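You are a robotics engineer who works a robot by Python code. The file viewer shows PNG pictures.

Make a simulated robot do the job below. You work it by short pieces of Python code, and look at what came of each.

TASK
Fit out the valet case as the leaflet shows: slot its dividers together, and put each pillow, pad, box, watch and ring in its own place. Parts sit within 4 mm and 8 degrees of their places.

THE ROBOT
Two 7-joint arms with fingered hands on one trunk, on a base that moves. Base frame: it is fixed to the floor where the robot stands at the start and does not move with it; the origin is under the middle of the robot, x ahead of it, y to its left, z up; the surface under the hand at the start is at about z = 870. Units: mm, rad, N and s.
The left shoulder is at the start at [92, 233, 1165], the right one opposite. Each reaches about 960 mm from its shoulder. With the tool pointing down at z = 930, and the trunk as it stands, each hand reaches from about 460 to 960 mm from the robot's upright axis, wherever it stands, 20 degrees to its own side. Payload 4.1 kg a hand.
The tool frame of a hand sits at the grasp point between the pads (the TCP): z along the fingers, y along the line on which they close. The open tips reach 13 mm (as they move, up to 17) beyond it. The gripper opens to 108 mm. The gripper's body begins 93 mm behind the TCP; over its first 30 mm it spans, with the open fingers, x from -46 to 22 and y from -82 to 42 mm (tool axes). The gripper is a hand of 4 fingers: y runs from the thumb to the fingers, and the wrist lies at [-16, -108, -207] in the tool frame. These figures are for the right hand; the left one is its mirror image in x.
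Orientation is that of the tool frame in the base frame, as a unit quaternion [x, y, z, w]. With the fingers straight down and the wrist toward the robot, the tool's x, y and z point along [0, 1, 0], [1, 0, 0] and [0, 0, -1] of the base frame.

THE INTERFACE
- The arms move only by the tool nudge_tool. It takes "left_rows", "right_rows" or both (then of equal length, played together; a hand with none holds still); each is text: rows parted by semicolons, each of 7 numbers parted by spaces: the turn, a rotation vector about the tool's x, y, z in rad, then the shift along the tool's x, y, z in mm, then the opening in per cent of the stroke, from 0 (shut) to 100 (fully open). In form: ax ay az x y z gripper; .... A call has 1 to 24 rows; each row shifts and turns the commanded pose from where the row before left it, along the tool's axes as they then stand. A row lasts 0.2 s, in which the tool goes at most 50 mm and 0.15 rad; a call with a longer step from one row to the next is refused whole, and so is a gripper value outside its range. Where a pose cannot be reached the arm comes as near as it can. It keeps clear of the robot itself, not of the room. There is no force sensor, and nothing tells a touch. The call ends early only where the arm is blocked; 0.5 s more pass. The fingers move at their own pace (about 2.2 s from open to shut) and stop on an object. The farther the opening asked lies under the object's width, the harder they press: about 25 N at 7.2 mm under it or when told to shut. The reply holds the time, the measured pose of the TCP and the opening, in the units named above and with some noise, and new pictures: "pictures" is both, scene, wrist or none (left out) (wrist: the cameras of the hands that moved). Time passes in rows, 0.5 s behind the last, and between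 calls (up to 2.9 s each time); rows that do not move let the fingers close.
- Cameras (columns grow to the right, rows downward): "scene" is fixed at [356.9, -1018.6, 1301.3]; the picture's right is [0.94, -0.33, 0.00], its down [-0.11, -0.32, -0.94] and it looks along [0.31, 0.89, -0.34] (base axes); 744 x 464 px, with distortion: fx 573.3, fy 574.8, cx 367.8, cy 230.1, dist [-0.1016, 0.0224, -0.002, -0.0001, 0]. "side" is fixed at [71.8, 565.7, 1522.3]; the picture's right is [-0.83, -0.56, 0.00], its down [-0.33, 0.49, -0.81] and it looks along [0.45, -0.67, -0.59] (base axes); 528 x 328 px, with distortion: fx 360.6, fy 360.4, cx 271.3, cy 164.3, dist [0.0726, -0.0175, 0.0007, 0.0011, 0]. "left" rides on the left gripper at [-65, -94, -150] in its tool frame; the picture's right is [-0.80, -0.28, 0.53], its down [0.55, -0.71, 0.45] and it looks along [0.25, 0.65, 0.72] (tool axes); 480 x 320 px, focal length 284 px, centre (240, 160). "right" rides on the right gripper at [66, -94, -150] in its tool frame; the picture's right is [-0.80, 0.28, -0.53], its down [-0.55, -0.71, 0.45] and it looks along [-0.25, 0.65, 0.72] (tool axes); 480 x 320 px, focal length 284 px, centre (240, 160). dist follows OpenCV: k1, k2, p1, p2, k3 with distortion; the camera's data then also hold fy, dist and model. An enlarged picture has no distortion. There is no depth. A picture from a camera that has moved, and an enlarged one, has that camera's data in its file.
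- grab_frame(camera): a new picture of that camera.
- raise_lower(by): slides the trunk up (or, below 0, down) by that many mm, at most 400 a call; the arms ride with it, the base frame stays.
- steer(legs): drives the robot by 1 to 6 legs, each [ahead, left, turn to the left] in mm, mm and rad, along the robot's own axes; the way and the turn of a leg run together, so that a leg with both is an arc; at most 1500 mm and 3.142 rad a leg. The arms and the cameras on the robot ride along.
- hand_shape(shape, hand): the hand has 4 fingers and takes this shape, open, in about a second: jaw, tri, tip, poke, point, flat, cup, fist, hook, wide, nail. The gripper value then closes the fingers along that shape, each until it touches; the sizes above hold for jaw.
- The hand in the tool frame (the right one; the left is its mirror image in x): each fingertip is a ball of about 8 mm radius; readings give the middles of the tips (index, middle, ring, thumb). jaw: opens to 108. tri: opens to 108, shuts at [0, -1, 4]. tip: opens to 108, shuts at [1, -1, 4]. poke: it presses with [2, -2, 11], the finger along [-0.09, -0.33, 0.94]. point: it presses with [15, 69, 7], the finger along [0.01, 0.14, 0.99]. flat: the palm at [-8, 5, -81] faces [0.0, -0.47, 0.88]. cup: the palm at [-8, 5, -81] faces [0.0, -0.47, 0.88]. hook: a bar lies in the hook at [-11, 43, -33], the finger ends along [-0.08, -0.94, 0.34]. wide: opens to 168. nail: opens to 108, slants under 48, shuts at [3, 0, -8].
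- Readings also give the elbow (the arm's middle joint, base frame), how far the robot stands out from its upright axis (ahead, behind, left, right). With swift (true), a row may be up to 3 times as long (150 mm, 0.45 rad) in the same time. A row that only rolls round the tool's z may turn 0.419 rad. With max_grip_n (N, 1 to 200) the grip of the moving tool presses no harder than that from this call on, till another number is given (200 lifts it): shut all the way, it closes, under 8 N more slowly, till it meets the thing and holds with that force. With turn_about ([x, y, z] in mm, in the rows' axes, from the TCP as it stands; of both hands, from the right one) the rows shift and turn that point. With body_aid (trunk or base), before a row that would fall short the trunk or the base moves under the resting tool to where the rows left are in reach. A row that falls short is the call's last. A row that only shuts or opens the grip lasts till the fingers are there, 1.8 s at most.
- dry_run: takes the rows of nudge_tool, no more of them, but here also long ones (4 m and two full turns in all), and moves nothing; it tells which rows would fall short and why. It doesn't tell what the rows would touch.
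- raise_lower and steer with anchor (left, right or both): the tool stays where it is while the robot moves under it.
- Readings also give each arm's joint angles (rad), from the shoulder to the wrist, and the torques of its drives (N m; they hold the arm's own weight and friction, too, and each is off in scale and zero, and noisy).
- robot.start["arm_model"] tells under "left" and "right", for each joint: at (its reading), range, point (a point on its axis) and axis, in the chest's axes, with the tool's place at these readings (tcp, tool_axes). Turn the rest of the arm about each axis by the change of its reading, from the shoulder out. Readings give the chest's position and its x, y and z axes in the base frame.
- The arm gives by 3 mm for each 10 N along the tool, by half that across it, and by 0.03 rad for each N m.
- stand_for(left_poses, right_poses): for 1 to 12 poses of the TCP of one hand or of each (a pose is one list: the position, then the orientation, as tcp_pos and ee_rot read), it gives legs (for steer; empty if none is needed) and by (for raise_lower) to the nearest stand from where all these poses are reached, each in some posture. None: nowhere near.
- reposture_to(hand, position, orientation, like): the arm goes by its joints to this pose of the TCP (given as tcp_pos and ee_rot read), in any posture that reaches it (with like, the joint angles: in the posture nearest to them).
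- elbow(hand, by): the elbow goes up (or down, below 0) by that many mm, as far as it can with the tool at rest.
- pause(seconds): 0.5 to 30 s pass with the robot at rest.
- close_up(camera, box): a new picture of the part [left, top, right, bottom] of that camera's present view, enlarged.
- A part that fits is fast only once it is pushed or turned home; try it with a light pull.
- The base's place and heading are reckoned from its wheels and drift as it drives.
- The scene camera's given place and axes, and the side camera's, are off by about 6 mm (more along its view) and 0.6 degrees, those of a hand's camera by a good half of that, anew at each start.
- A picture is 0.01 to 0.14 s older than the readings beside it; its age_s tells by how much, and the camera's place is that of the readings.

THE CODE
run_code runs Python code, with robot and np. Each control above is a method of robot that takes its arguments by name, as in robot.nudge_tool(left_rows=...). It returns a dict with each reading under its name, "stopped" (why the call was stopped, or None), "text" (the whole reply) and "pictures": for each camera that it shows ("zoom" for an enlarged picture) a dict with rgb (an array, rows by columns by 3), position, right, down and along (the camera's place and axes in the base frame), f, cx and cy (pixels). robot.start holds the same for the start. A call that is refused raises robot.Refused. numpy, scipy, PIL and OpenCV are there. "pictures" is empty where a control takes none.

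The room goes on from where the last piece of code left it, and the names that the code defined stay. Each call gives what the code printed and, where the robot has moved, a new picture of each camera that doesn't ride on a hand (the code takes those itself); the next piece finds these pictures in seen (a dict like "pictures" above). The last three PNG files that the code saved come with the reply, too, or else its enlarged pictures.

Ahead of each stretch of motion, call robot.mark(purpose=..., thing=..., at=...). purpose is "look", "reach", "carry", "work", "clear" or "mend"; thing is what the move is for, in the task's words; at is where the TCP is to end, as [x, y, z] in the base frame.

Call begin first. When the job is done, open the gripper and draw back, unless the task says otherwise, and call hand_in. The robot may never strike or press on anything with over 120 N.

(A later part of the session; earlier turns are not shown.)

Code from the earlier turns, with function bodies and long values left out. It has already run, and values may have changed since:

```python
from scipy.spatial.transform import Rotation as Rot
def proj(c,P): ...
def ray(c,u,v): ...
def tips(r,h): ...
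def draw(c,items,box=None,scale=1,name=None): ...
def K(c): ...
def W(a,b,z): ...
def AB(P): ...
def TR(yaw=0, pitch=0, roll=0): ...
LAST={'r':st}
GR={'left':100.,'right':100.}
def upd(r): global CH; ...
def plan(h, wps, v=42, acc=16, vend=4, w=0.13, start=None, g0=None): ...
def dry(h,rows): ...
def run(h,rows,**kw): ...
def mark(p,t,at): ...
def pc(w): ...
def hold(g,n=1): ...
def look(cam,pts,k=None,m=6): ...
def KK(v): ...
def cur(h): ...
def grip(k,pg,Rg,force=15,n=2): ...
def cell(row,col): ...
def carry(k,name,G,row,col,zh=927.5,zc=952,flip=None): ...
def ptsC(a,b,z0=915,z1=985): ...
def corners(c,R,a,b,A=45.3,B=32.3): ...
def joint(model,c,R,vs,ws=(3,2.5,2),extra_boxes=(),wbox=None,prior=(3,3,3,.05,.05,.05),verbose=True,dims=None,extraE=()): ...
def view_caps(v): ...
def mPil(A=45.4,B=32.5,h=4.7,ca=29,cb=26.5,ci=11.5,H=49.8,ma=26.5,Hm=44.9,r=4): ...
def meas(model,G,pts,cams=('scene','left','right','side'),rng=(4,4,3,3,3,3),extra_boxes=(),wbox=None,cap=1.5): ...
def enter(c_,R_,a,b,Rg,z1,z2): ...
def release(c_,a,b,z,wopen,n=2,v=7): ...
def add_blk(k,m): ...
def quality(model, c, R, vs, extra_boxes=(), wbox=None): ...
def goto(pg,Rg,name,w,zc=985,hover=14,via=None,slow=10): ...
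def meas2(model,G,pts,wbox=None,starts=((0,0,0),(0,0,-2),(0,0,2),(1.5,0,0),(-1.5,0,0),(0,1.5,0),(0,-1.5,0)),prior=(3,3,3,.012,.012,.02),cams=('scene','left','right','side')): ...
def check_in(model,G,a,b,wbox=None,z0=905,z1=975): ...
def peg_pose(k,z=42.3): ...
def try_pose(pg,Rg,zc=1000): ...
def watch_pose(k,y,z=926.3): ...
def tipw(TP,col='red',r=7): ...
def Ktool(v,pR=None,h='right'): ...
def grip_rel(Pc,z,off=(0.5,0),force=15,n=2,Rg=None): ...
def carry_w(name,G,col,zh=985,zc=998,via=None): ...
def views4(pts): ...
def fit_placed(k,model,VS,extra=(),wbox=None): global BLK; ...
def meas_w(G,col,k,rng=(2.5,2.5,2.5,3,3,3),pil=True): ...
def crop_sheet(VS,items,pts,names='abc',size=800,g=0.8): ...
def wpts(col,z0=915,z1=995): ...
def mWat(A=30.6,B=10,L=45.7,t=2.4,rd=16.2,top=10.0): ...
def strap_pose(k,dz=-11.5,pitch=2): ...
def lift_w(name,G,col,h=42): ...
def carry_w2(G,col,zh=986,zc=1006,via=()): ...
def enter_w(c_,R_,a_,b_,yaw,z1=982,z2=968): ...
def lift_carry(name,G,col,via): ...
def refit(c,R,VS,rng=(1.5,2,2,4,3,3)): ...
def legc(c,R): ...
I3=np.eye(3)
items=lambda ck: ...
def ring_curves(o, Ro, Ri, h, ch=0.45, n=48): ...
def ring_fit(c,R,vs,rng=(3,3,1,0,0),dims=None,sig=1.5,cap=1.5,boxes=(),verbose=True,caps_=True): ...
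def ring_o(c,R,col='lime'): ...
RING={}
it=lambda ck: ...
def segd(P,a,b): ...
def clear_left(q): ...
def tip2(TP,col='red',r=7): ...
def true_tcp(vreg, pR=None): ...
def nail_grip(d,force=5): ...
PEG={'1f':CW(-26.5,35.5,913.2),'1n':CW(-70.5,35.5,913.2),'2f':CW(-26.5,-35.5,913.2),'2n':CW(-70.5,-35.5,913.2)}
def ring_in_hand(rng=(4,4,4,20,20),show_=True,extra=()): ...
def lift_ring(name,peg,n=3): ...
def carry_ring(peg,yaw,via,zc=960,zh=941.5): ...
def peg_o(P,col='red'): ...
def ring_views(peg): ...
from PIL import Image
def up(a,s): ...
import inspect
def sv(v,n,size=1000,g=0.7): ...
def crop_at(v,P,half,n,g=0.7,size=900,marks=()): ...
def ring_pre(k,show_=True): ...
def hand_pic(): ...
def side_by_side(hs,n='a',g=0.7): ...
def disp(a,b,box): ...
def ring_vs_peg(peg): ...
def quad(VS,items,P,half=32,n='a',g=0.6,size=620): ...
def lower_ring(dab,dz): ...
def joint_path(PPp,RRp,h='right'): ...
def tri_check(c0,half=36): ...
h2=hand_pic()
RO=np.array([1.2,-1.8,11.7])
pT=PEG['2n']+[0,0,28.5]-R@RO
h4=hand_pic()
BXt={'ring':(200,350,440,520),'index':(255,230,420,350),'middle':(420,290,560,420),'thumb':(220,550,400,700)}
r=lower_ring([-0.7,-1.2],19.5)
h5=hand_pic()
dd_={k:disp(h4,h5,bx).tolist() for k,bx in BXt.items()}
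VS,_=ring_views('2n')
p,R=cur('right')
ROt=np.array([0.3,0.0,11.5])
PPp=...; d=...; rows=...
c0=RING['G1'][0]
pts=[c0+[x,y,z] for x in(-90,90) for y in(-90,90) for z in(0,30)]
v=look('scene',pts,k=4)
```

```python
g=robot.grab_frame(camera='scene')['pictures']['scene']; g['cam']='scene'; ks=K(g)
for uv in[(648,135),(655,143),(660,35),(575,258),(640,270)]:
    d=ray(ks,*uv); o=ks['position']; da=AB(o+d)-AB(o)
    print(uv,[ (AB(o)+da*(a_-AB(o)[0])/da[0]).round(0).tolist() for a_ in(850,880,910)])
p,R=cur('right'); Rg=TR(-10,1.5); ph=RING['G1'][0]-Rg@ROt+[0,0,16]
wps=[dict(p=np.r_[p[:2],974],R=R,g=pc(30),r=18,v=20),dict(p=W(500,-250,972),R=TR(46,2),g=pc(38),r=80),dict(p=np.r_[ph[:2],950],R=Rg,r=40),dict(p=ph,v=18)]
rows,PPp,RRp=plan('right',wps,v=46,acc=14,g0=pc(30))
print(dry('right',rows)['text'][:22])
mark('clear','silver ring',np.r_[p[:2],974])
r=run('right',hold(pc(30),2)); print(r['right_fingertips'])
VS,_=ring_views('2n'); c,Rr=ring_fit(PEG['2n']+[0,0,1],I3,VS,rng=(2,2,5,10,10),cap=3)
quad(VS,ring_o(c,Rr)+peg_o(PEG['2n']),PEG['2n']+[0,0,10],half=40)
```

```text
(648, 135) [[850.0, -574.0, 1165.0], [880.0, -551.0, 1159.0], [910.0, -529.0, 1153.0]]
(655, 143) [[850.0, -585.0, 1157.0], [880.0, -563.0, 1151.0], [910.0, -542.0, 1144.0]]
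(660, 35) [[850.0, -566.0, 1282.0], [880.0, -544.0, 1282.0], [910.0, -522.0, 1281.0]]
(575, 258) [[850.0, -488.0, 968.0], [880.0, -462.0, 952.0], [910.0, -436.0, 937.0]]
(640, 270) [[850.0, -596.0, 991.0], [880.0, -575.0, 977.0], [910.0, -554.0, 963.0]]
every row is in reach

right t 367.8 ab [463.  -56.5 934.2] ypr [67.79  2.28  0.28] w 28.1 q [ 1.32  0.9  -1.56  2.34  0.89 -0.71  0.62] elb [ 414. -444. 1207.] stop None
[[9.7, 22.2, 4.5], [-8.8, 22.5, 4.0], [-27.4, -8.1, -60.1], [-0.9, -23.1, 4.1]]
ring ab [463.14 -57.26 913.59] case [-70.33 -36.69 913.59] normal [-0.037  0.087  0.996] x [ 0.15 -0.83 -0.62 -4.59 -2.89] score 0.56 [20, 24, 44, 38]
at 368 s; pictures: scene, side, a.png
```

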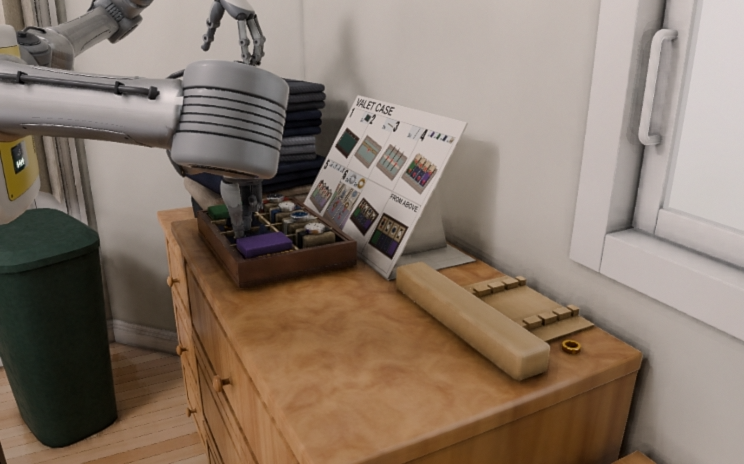

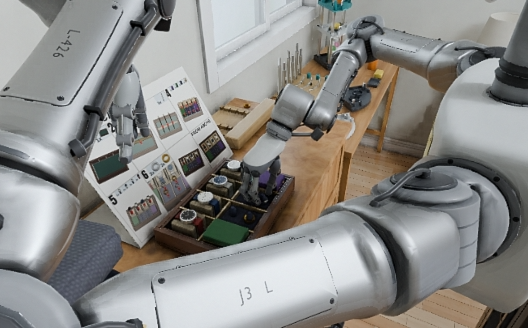

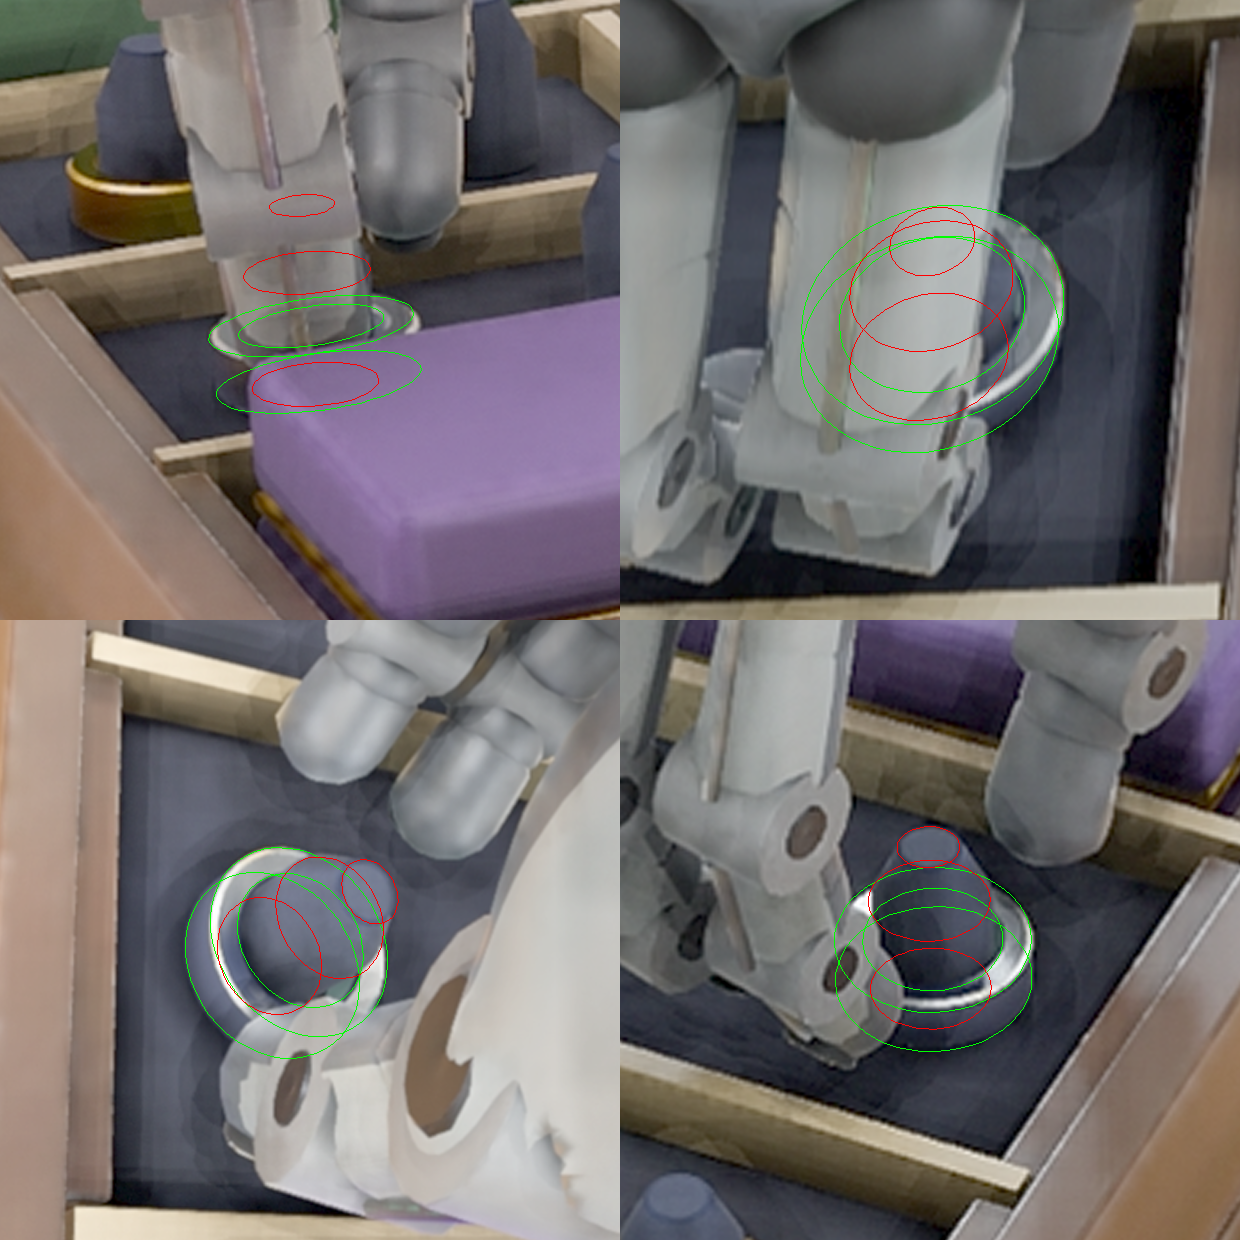

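```python
mark('reach','gold ring',ph-[0,0,16])
r=run('right',rows); print(r['right_fingertips'])
def tri_check(c0,half=36,zc=6):
    p,R=cur('right'); TP=tips(LAST['r'],'right')
    pts=[c0+[x,y,z] for x in(-40,40) for y in(-40,40) for z in(-10,45)]
    VS=[look('scene',pts),look('side',pts),Ktool(look('right',pts,k=5))]
    c,_=ring_fit(c0,I3,VS[2:],rng=(5,5,0.01,0,0),cap=3); print('in tool',(R.T@(c-p)).round(2),'horiz',(R.T@((c-p)*[1,1,0])).round(2))
    c2,_=ring_fit(c0,I3,VS[:1],rng=(5,5,0.01,0,0),cap=3)
    quad(VS,ring_o(c2,I3)+[('ball',TP[i],7.2,'red') for i in(0,1,3)],c0+[0,0,zc],half=half,size=700,g=0.75)
    return VS,c,c2
VS,c,c2=tri_check(RING['G1'][0],42,14)
```

```text
right t 373.1 ab [ 783.4 -570.1  903.6] ypr [-9.76  1.54 -0.06] w 38.7 q [ 1.29  0.93 -1.56  0.96  1.46 -0.59  0.48] elb [ 405. -452. 1199.] stop None
[[9.4, 27.2, 3.5], [-9.3, 26.2, 3.8], [-27.4, -8.1, -60.1], [-1.9, -26.6, 3.1]]
ring ab [ 783.24 -567.29  872.09] case [ 243.68 -550.48  872.09] normal [ 0. -0.  1.] x [ 1.18  0.91 -0.01  0.    0.  ] score 0.57 [106]
in tool [ 2.26 -1.86 31.12] horiz [ 2.2  -1.03 -0.03]
ring ab [ 781.91 -568.5   872.1 ] case [ 242.33 -551.68  872.1 ] normal [-0.  0.  1.] x [ 0.04 -0.48 -0.   -0.   -0.  ] score 0.45 [112]
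at 373 s; pictures: scene, side, a.png
```

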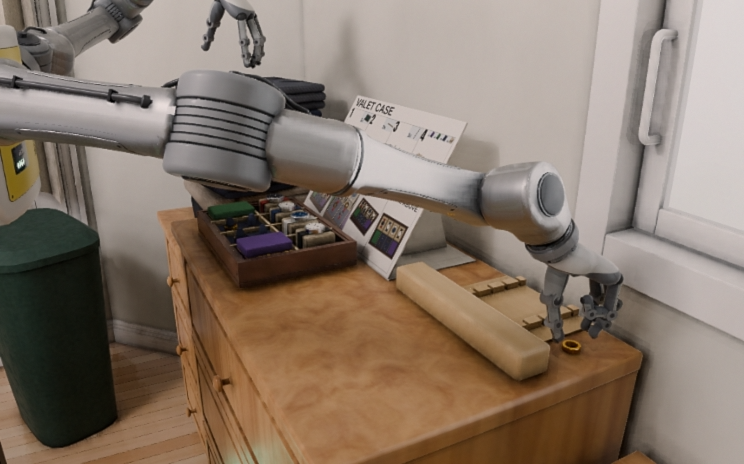

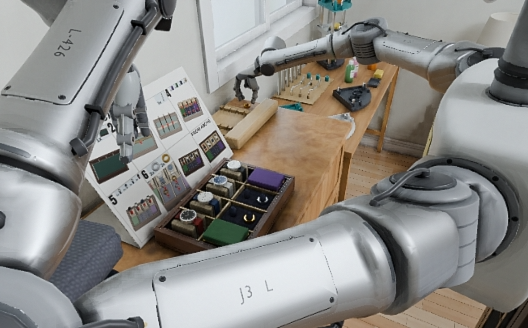

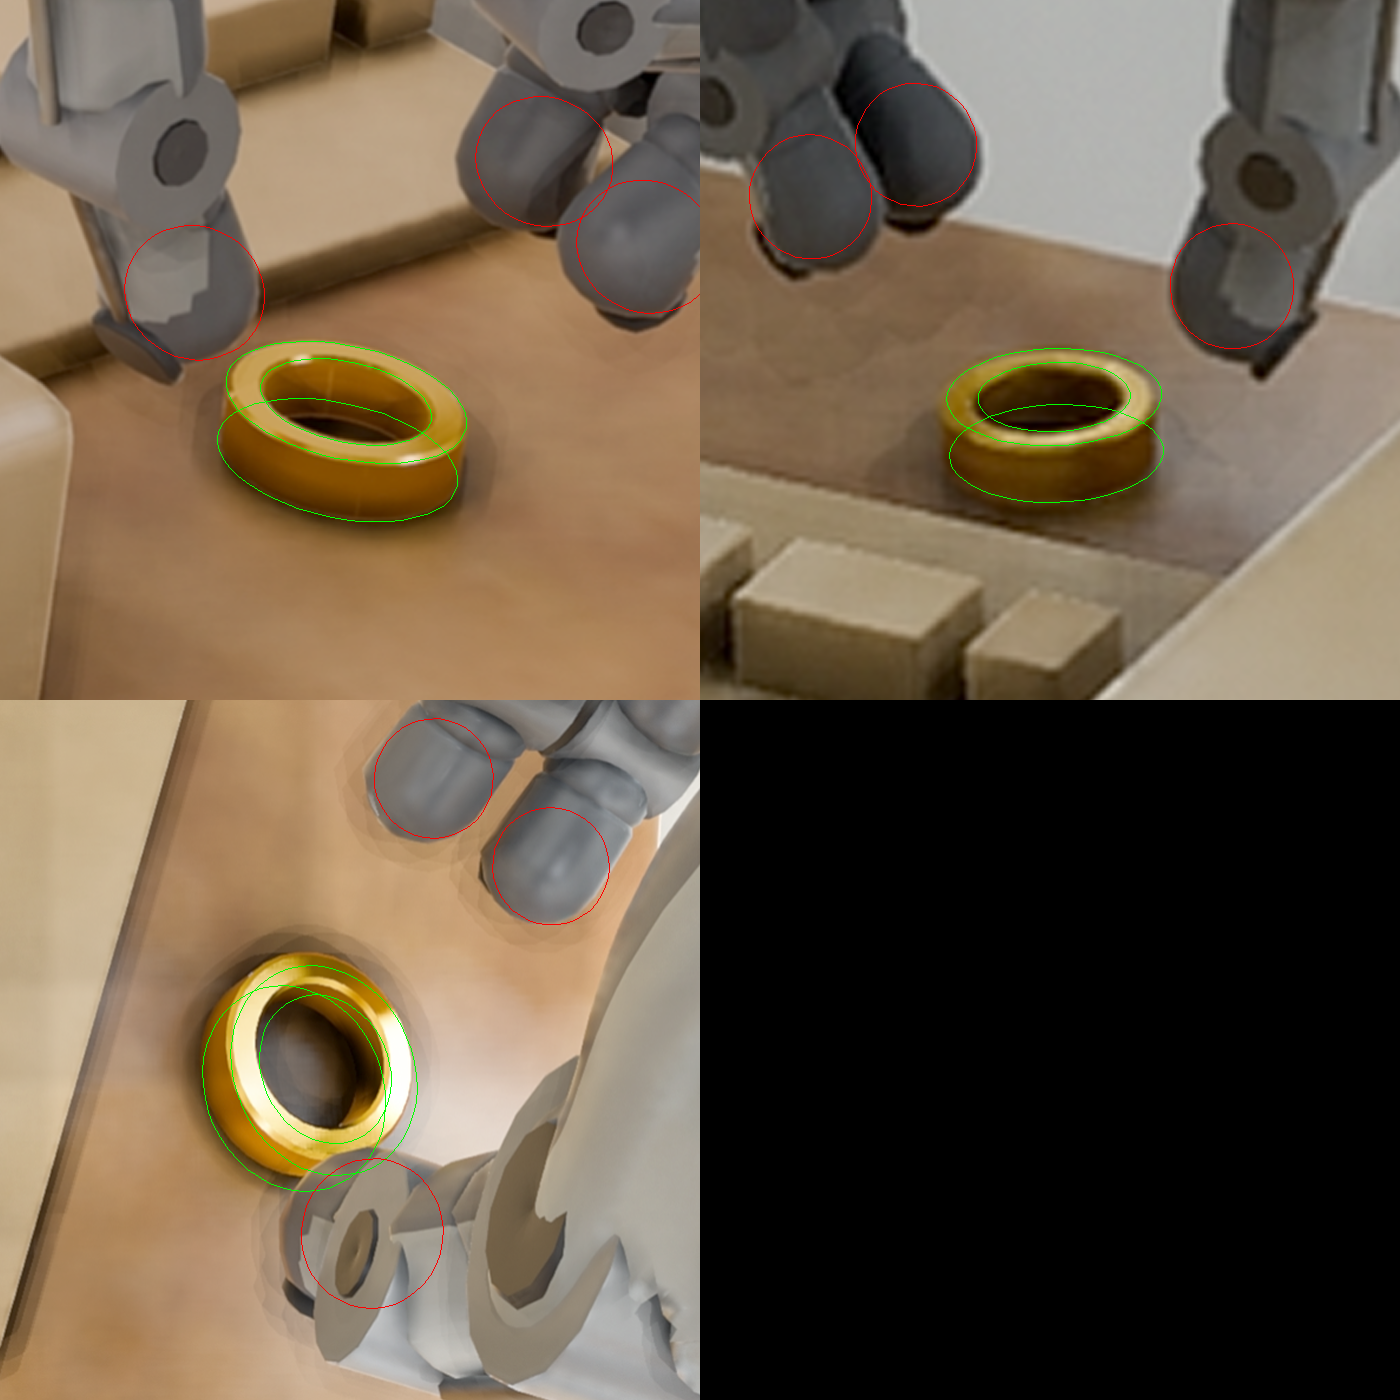

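```python
p,R=cur('right'); dxy=R@np.array([1.0,-0.3,0]); dxy[2]=0
R1=R@Rot.from_rotvec([0,0,0]).as_matrix(); R1=TR(-9.76,0.8,-0.06)
rows,_,_=plan('right',[dict(p=p+dxy+[0,0,-11],R=R1,v=8,r=3),dict(p=p+dxy+[0,0,-20],v=4)],vend=1.5)
rows=np.vstack([rows,hold(GR['right']),hold(0,2)])
r=run('right',rows,max_grip_n=5); print(r['right_fingertips'])
h1=hand_pic()
p,R=cur('right'); mark('carry','gold ring',PEG['2f']+[0,0,21])
r=run('right',np.array([np.r_[0,0,0,R.T@np.array([0,0,6.]),0]]*2),max_grip_n=4); print(r['right_fingertips'])
h2=hand_pic()
print({k:disp(h1,h2,bx).tolist() for k,bx in BXt.items()})
side_by_side([h4,h2])
p,R=cur('right'); 
c,Rr=ring_fit(p+R@np.array([1,-1,12.5]),R@np.diag([1,-1,-1.]),[h2],rng=(3,3,0.5,14,14),cap=3,verbose=False); print('in tool',(R.T@(c-p)).round(2),(R.T@Rr[:,2]).round(3))
pts=[p+[x,y,z] for x in(-45,45) for y in(-45,45) for z in(-35,25)]
VS=[look('scene',pts),look('side',pts)]
quad(VS,[],p-[0,0,8],half=35,size=800,g=0.8,n='b')
```

```text
right t 375.7 ab [ 783.  -567.1  884.3] ypr [-10.24   0.97   0.02] w 16.8 q [ 1.26  0.9  -1.56  0.92  1.46 -0.58  0.48] elb [ 410. -445. 1186.] stop None
[[9.5, 15.7, 4.2], [-8.8, 13.8, 3.7], [-26.8, -7.1, -62.0], [-1.2, -18.9, 3.1]]
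right t 376.6 ab [ 782.2 -567.8  894.5] ypr [-10.24   0.97   0.02] w 12.5 q [ 1.28  0.92 -1.55  0.95  1.45 -0.59  0.49] elb [ 407. -452. 1195.] stop None
[[9.4, 13.3, 4.0], [-9.8, 9.5, 2.8], [-26.1, -6.4, -68.5], [0.6, -12.0, 2.0]]
{'ring': [14.6, 4.12, 0.08], 'index': [-1.14, 19.58, 0.24], 'middle': [2.61, 14.44, 0.14], 'thumb': [1.78, 0.33, 0.04]}
in tool [ 3.82 -3.71 12.93] [ 0.019 -0.098 -0.995]
at 377 s; pictures: scene, side, a.png, b.png
```

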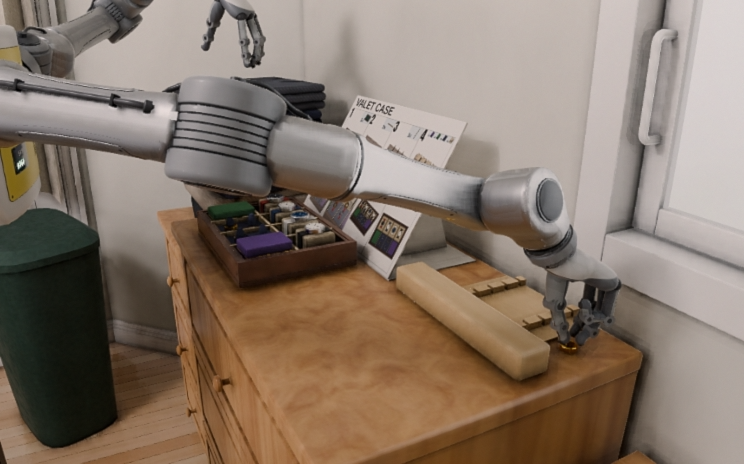

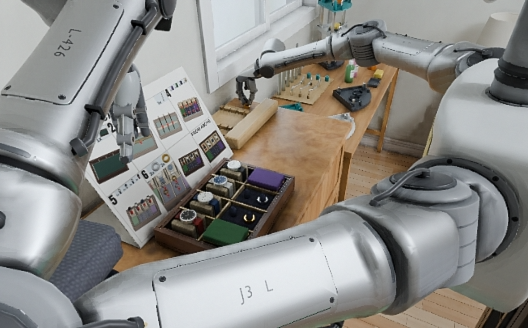

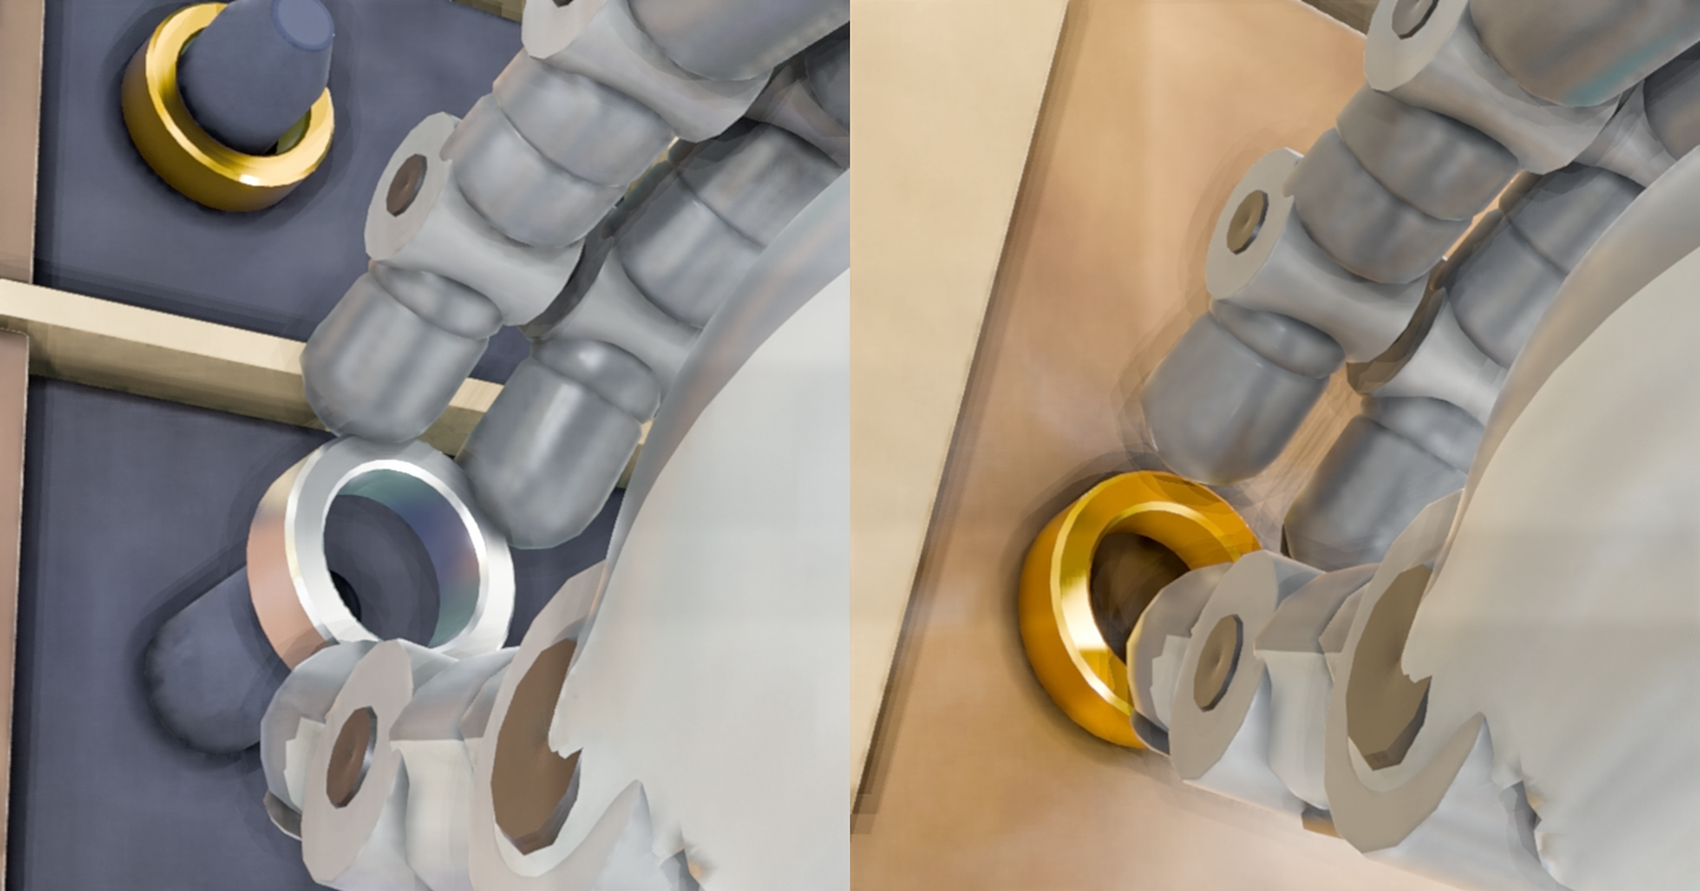

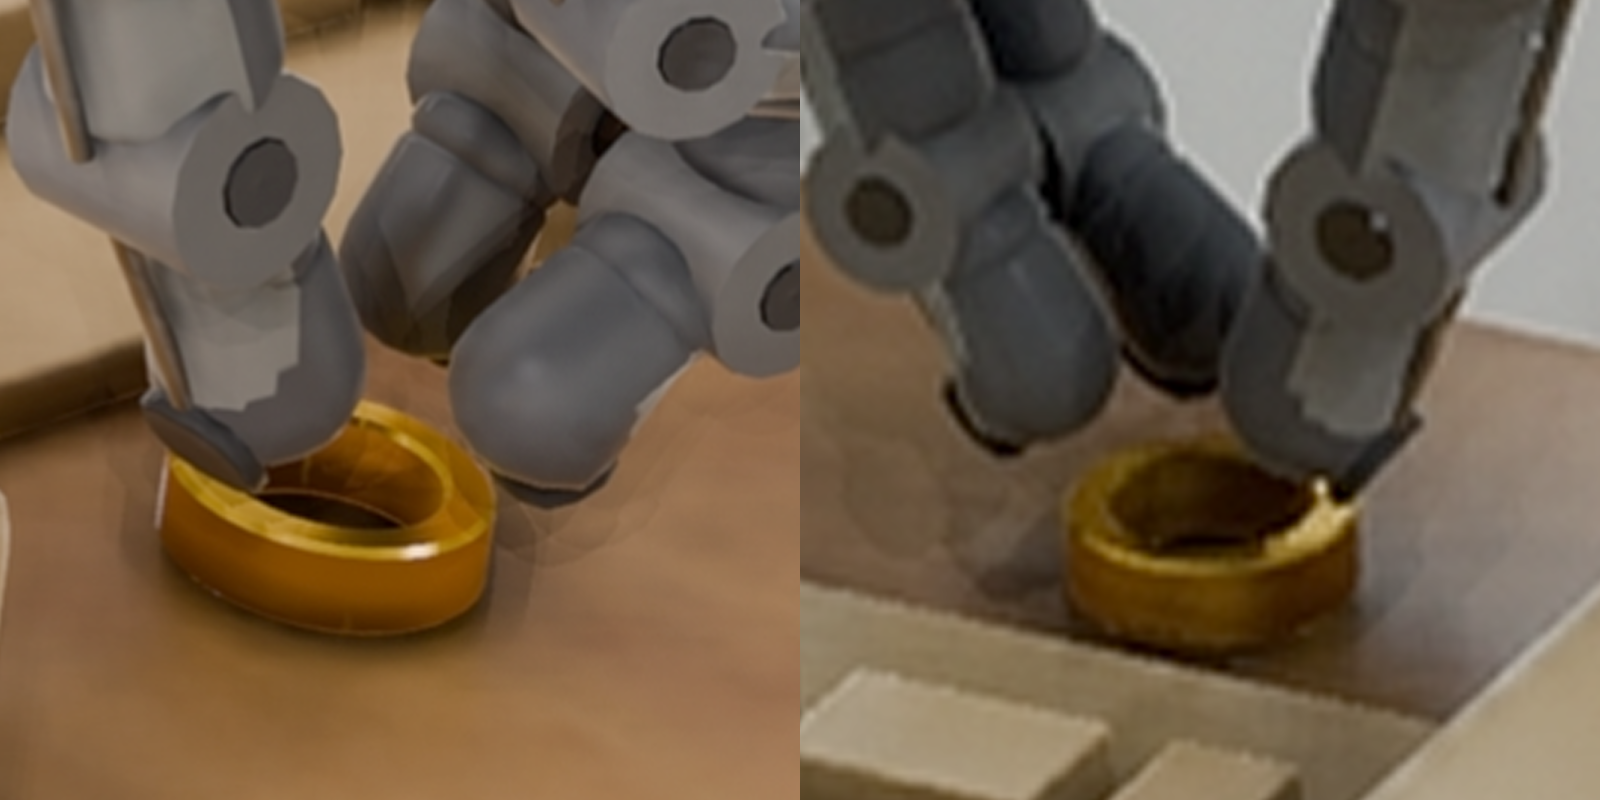

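```python
side_by_side([h4,h1],g=0.8)
p,R=cur('right'); c0=RING['G1'][0]
pts=[c0+[x,y,z] for x in(-40,40) for y in(-40,40) for z in(-10,45)]
VS=[look('scene',pts),look('side',pts),Ktool(look('right',pts,k=5))]
c,_=ring_fit(c0,I3,VS[2:],rng=(5,5,0.01,0,0),cap=3); print('in tool',(R.T@(c-p)).round(2))
c2,_=ring_fit(c0,I3,VS[:1],rng=(5,5,0.01,0,0),cap=3)
quad(VS[:2],[('ball',TP_,7.2,'red') for TP_ in np.array(tips(LAST['r'],'right'))[[0,1,3]]],c0+[0,0,14],half=35,size=800,g=0.8,n='b')
pp,RR=h1['pR']; c1,_=ring_fit(c0,I3,[h1],rng=(5,5,0.01,0,0),cap=3); print('at grip in tool',(RR.T@(c1-pp)).round(2))
```

```text
ring ab [ 780.2  -564.57  872.11] case [ 240.67 -547.73  872.11] normal [-0. -0.  1.] x [-2.22  3.16  0.01  0.   -0.  ] score 0.47 [61]
in tool [ 3.29 -3.39 22.94]
ring ab [ 778.58 -565.84  872.09] case [ 239.04 -548.98  872.09] normal [-0.  0.  1.] x [-3.64  1.67 -0.01 -0.   -0.  ] score 0.32 [84]
ring ab [ 780.5  -564.5   872.09] case [ 240.98 -547.66  872.09] normal [-0.  0.  1.] x [-1.93  3.27 -0.01 -0.   -0.  ] score 0.47 [56]
at grip in tool [ 1.91 -2.71 11.8 ]
at 377 s; pictures: a.png, b.png
```

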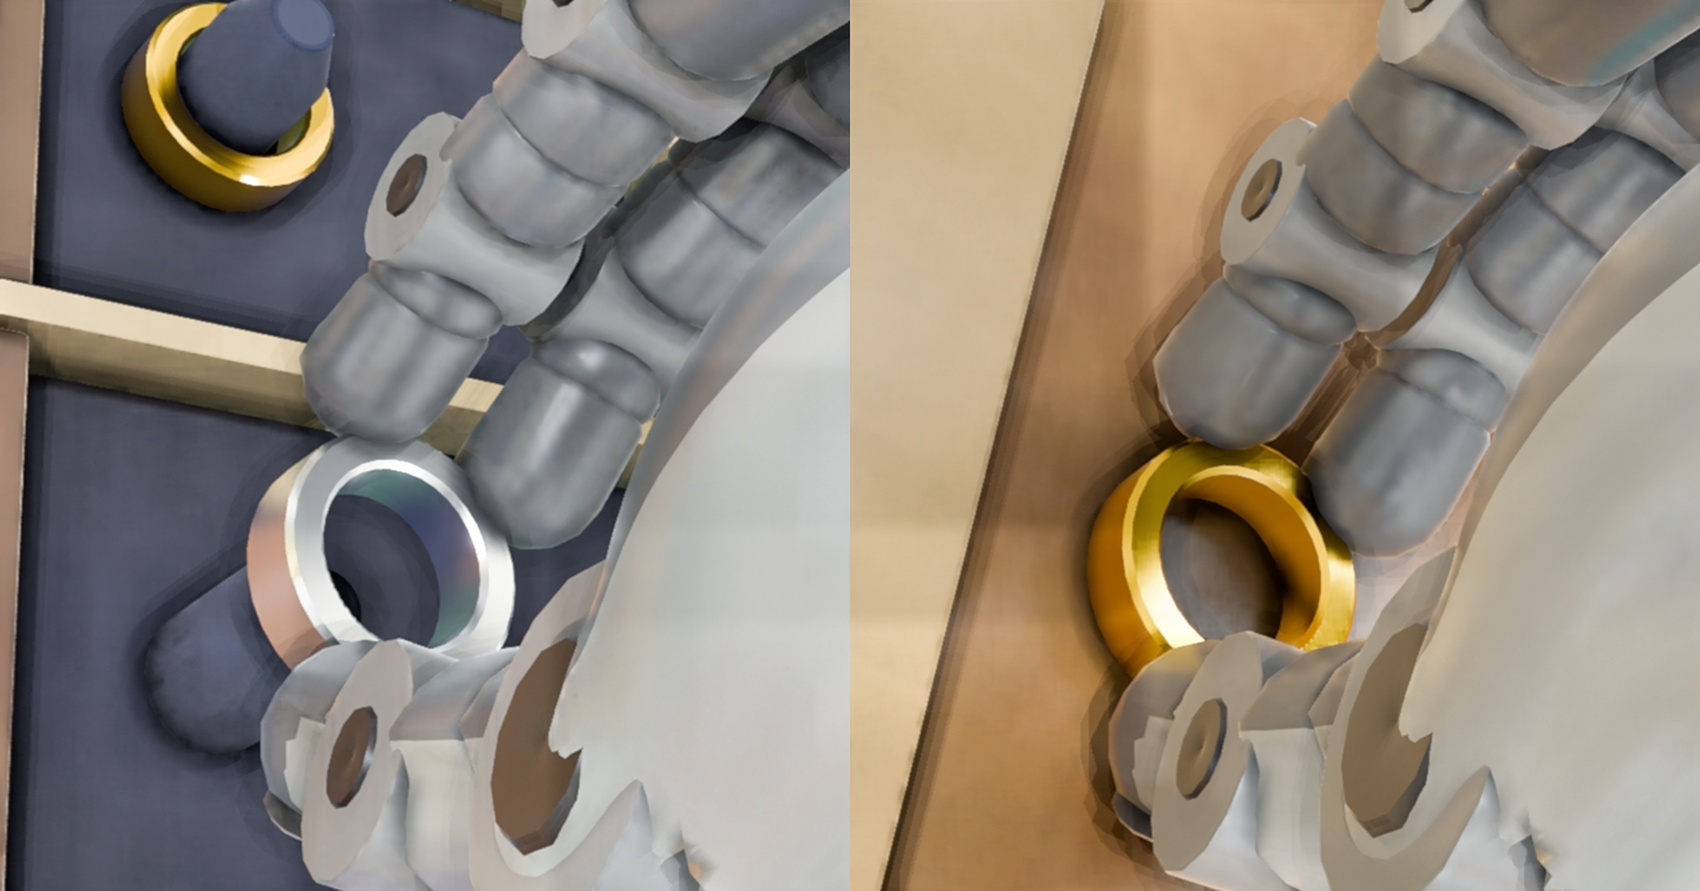

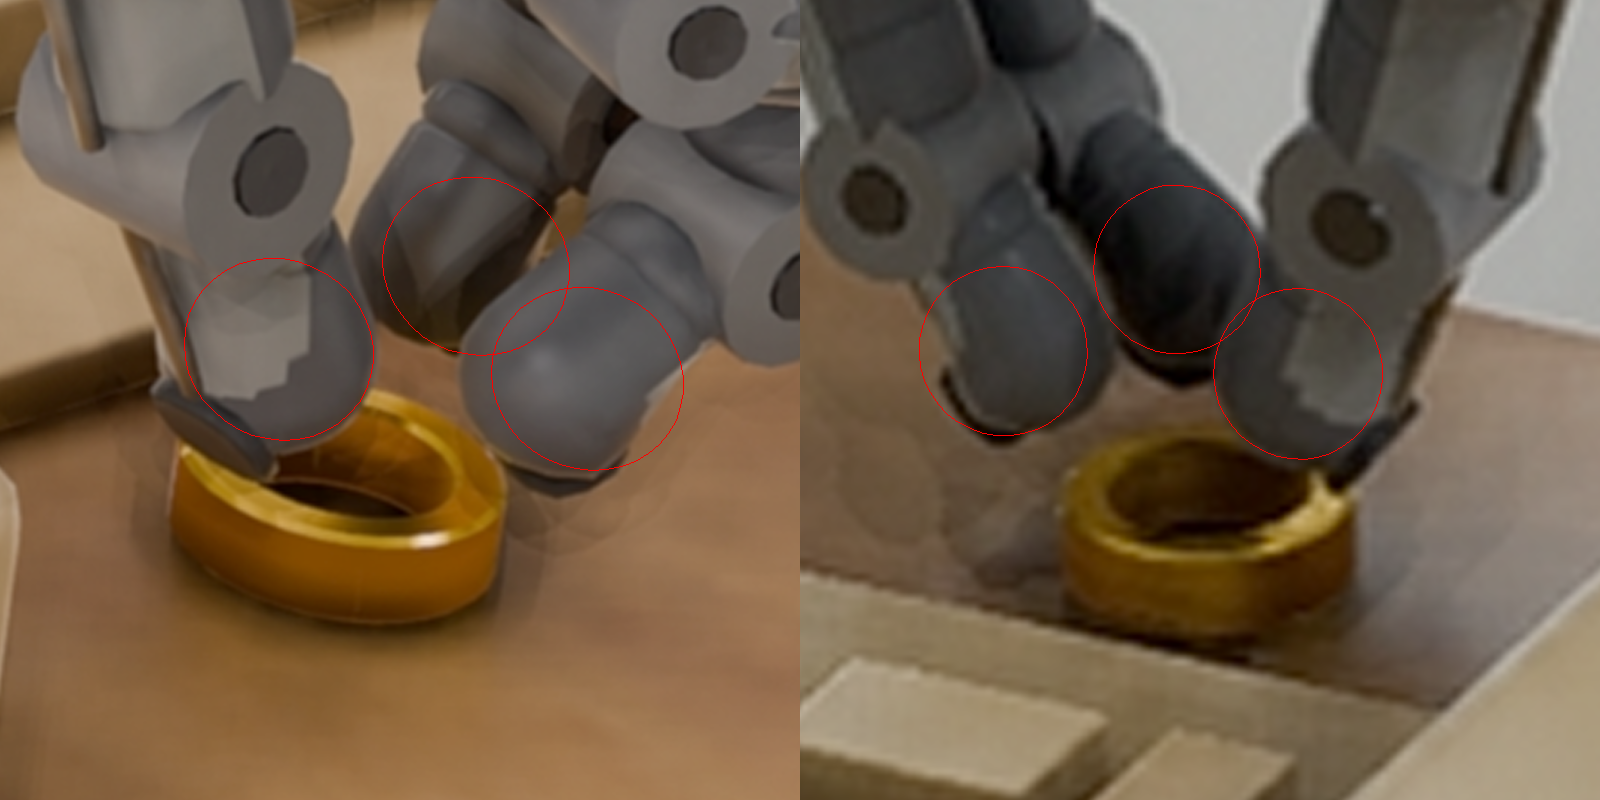

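```python
RING['G1']=(W(779.5,-565.2,872.1),I3)
c0=RING['G1'][0]; pts=[c0+[x,y,z] for x in(-130,70) for y in(-70,90) for z in(0,50)]
v=look('scene',pts,k=4); ck=KK(v)
def L3(P,Q,col): return ('line',P,Q,col)
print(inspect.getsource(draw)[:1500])
v2=look('side',pts,k=6)
import PIL.ImageDraw as ID
for vv,n in((v,'a'),(v2,'b')):
    ck=KK(vv); s=1100/vv['rgb'].shape[1]; im=Image.fromarray(up(vv['rgb'],s)); dr=ID.Draw(im)
    def ln(A,B,col): uv=proj(ck,np.array([W(*A),W(*B)]))*s; dr.line([tuple(uv[0]),tuple(uv[1])],fill=col)
    for z in(872,914):
        ln((716,-600,z),(716,-450,z),'red'); ln((661,-600,z),(661,-450,z),'red'); ln((661,-600,z),(716,-600,z),'red')
    ln((730,-535,877),(850,-535,877),'lime'); ln((730,-535,877),(730,-450,877),'lime')
    im.save(n+'.png')
```

```text
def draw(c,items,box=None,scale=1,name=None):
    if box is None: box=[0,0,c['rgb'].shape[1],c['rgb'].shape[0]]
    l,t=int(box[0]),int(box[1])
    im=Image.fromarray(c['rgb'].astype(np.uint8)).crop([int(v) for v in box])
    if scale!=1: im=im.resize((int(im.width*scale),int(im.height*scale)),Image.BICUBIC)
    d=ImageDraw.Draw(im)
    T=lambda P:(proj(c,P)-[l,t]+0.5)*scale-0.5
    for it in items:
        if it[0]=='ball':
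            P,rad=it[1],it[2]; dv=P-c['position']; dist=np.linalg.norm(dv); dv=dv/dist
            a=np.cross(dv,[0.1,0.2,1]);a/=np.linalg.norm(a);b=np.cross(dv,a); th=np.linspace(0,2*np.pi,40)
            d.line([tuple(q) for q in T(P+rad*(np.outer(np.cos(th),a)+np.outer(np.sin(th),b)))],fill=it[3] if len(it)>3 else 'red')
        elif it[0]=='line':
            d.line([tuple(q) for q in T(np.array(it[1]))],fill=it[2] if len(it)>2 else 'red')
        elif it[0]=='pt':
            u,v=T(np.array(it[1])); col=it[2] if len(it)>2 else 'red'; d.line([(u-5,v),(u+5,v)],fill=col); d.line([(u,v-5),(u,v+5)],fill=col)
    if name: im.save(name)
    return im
at 377 s; pictures: a.png, b.png
```

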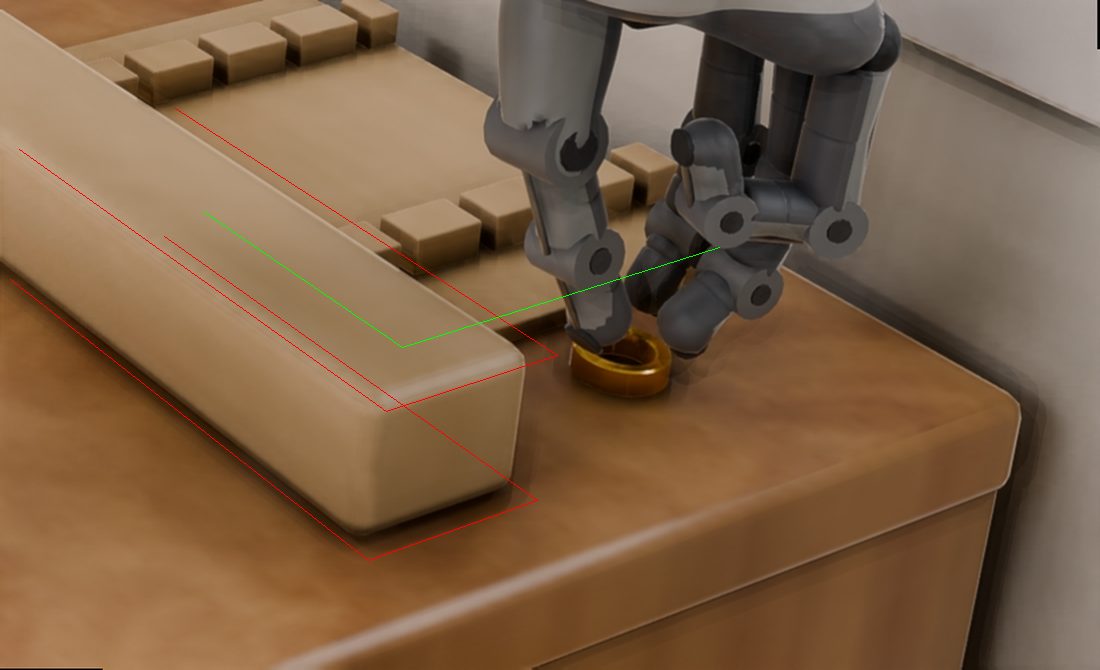

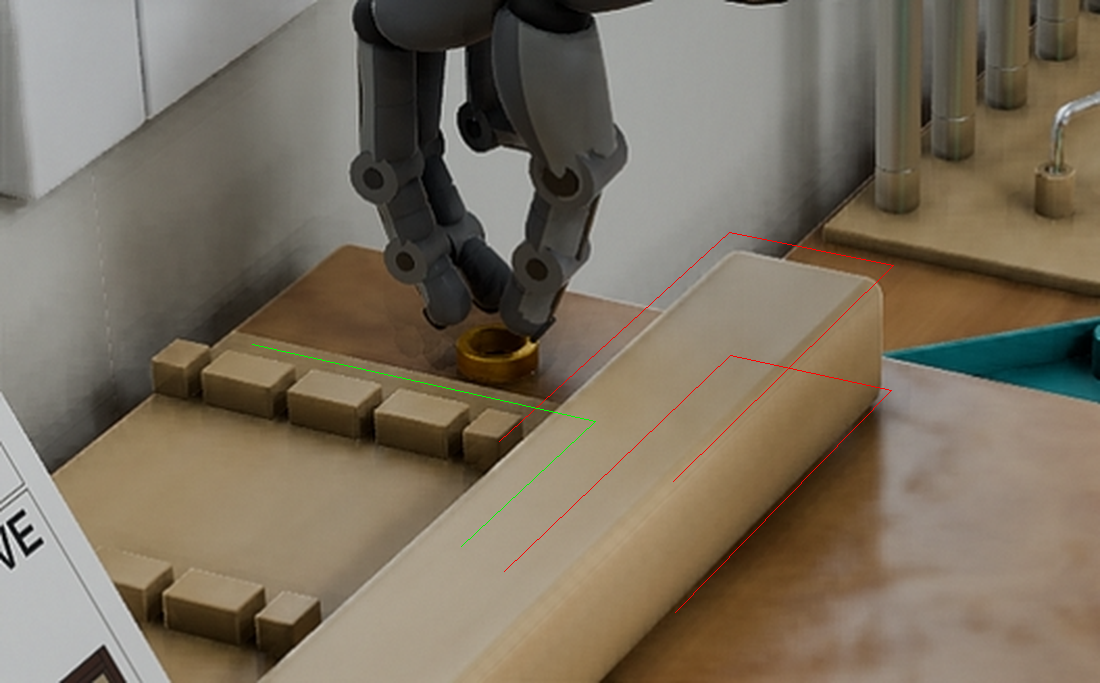

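```python
p,R=cur('right'); c0=RING['G1'][0]; Rg=TR(-10,0); RO=np.array([1.5,0.5,0.6]); pg=c0-Rg@RO
mark('mend','gold ring',pg+[0,0,4.5])
rows,_,_=plan('right',[dict(p=W(777,-566.5,934),R=Rg,g=pc(50))],v=24,acc=14)
r=run('right',rows,max_grip_n=200)
r=upd(robot.hand_shape(shape='nail',hand='right')); GR['right']=100
p,R=cur('right'); ph=np.r_[pg[:2],887]
rows,PPp,_=plan('right',[dict(p=np.r_[ph[:2],924],R=Rg,g=pc(32),v=2.2,r=3),dict(p=ph,v=14)],acc=10,vend=3)
print(len(rows),[round(x[2]) for x in PPp])
r=run('right',rows); print(r['right_fingertips'])
def nail_check(c0,half=32,zc=6,n='a'):
    p,R=cur('right'); TP=tips(LAST['r'],'right')
    pts=[c0+[x,y,z] for x in(-40,40) for y in(-40,40) for z in(-10,35)]
    VS=[look('scene',pts),look('side',pts),Ktool(look('right',pts,k=6))]
    c,_=ring_fit(c0,I3,VS[2:],rng=(5,5,0.01,0,0),cap=3); print('in tool',(R.T@(c-p)).round(2))
    c2,_=ring_fit(c0,I3,VS[:2],rng=(5,5,0.01,0,0),cap=3)
    quad(VS,ring_o(c2,I3)+[('ball',TP[i],7.2,'red') for i in(0,3)],c0+[0,0,zc],half=half,size=750,g=0.75,n=n)
    return VS,c,c2
VS,c,c2=nail_check(c0,38,12)
```

```text
right t 378.1 ab [ 777.5 -566.4  933.4] ypr [-9.6   0.16  0.16] w 48.7 q [ 1.32  0.98 -1.53  1.03  1.46 -0.66  0.49] elb [ 399. -464. 1217.] stop None
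9 [934, 932, 930, 928, 926, 924, 916, 904, 893, 887]
right t 381.3 ab [ 777.2 -566.4  885.7] ypr [-10.08  -0.24   0.08] w 29.6 q [ 1.26  0.9  -1.53  0.93  1.46 -0.61  0.46] elb [ 408. -449. 1189.] stop None
[[2.4, 20.0, -8.3], [-10.2, -4.6, -52.0], [-26.6, -8.0, -61.0], [0.0, -22.9, -8.8]]
ring ab [ 779.09 -563.09  872.09] case [ 239.58 -546.24  872.09] normal [ 0. -0.  1.] x [-0.71  2.03 -0.01  0.    0.  ] score 0.46 [104]
in tool [ 3.14  0.49 13.87]
ring ab [ 779.49 -564.78  872.09] case [ 239.97 -547.93  872.09] normal [-0.  0.  1.] x [-0.07  0.42 -0.01  0.   -0.  ] score 0.52 [111, 120]
at 381 s; pictures: scene, side, a.png
```

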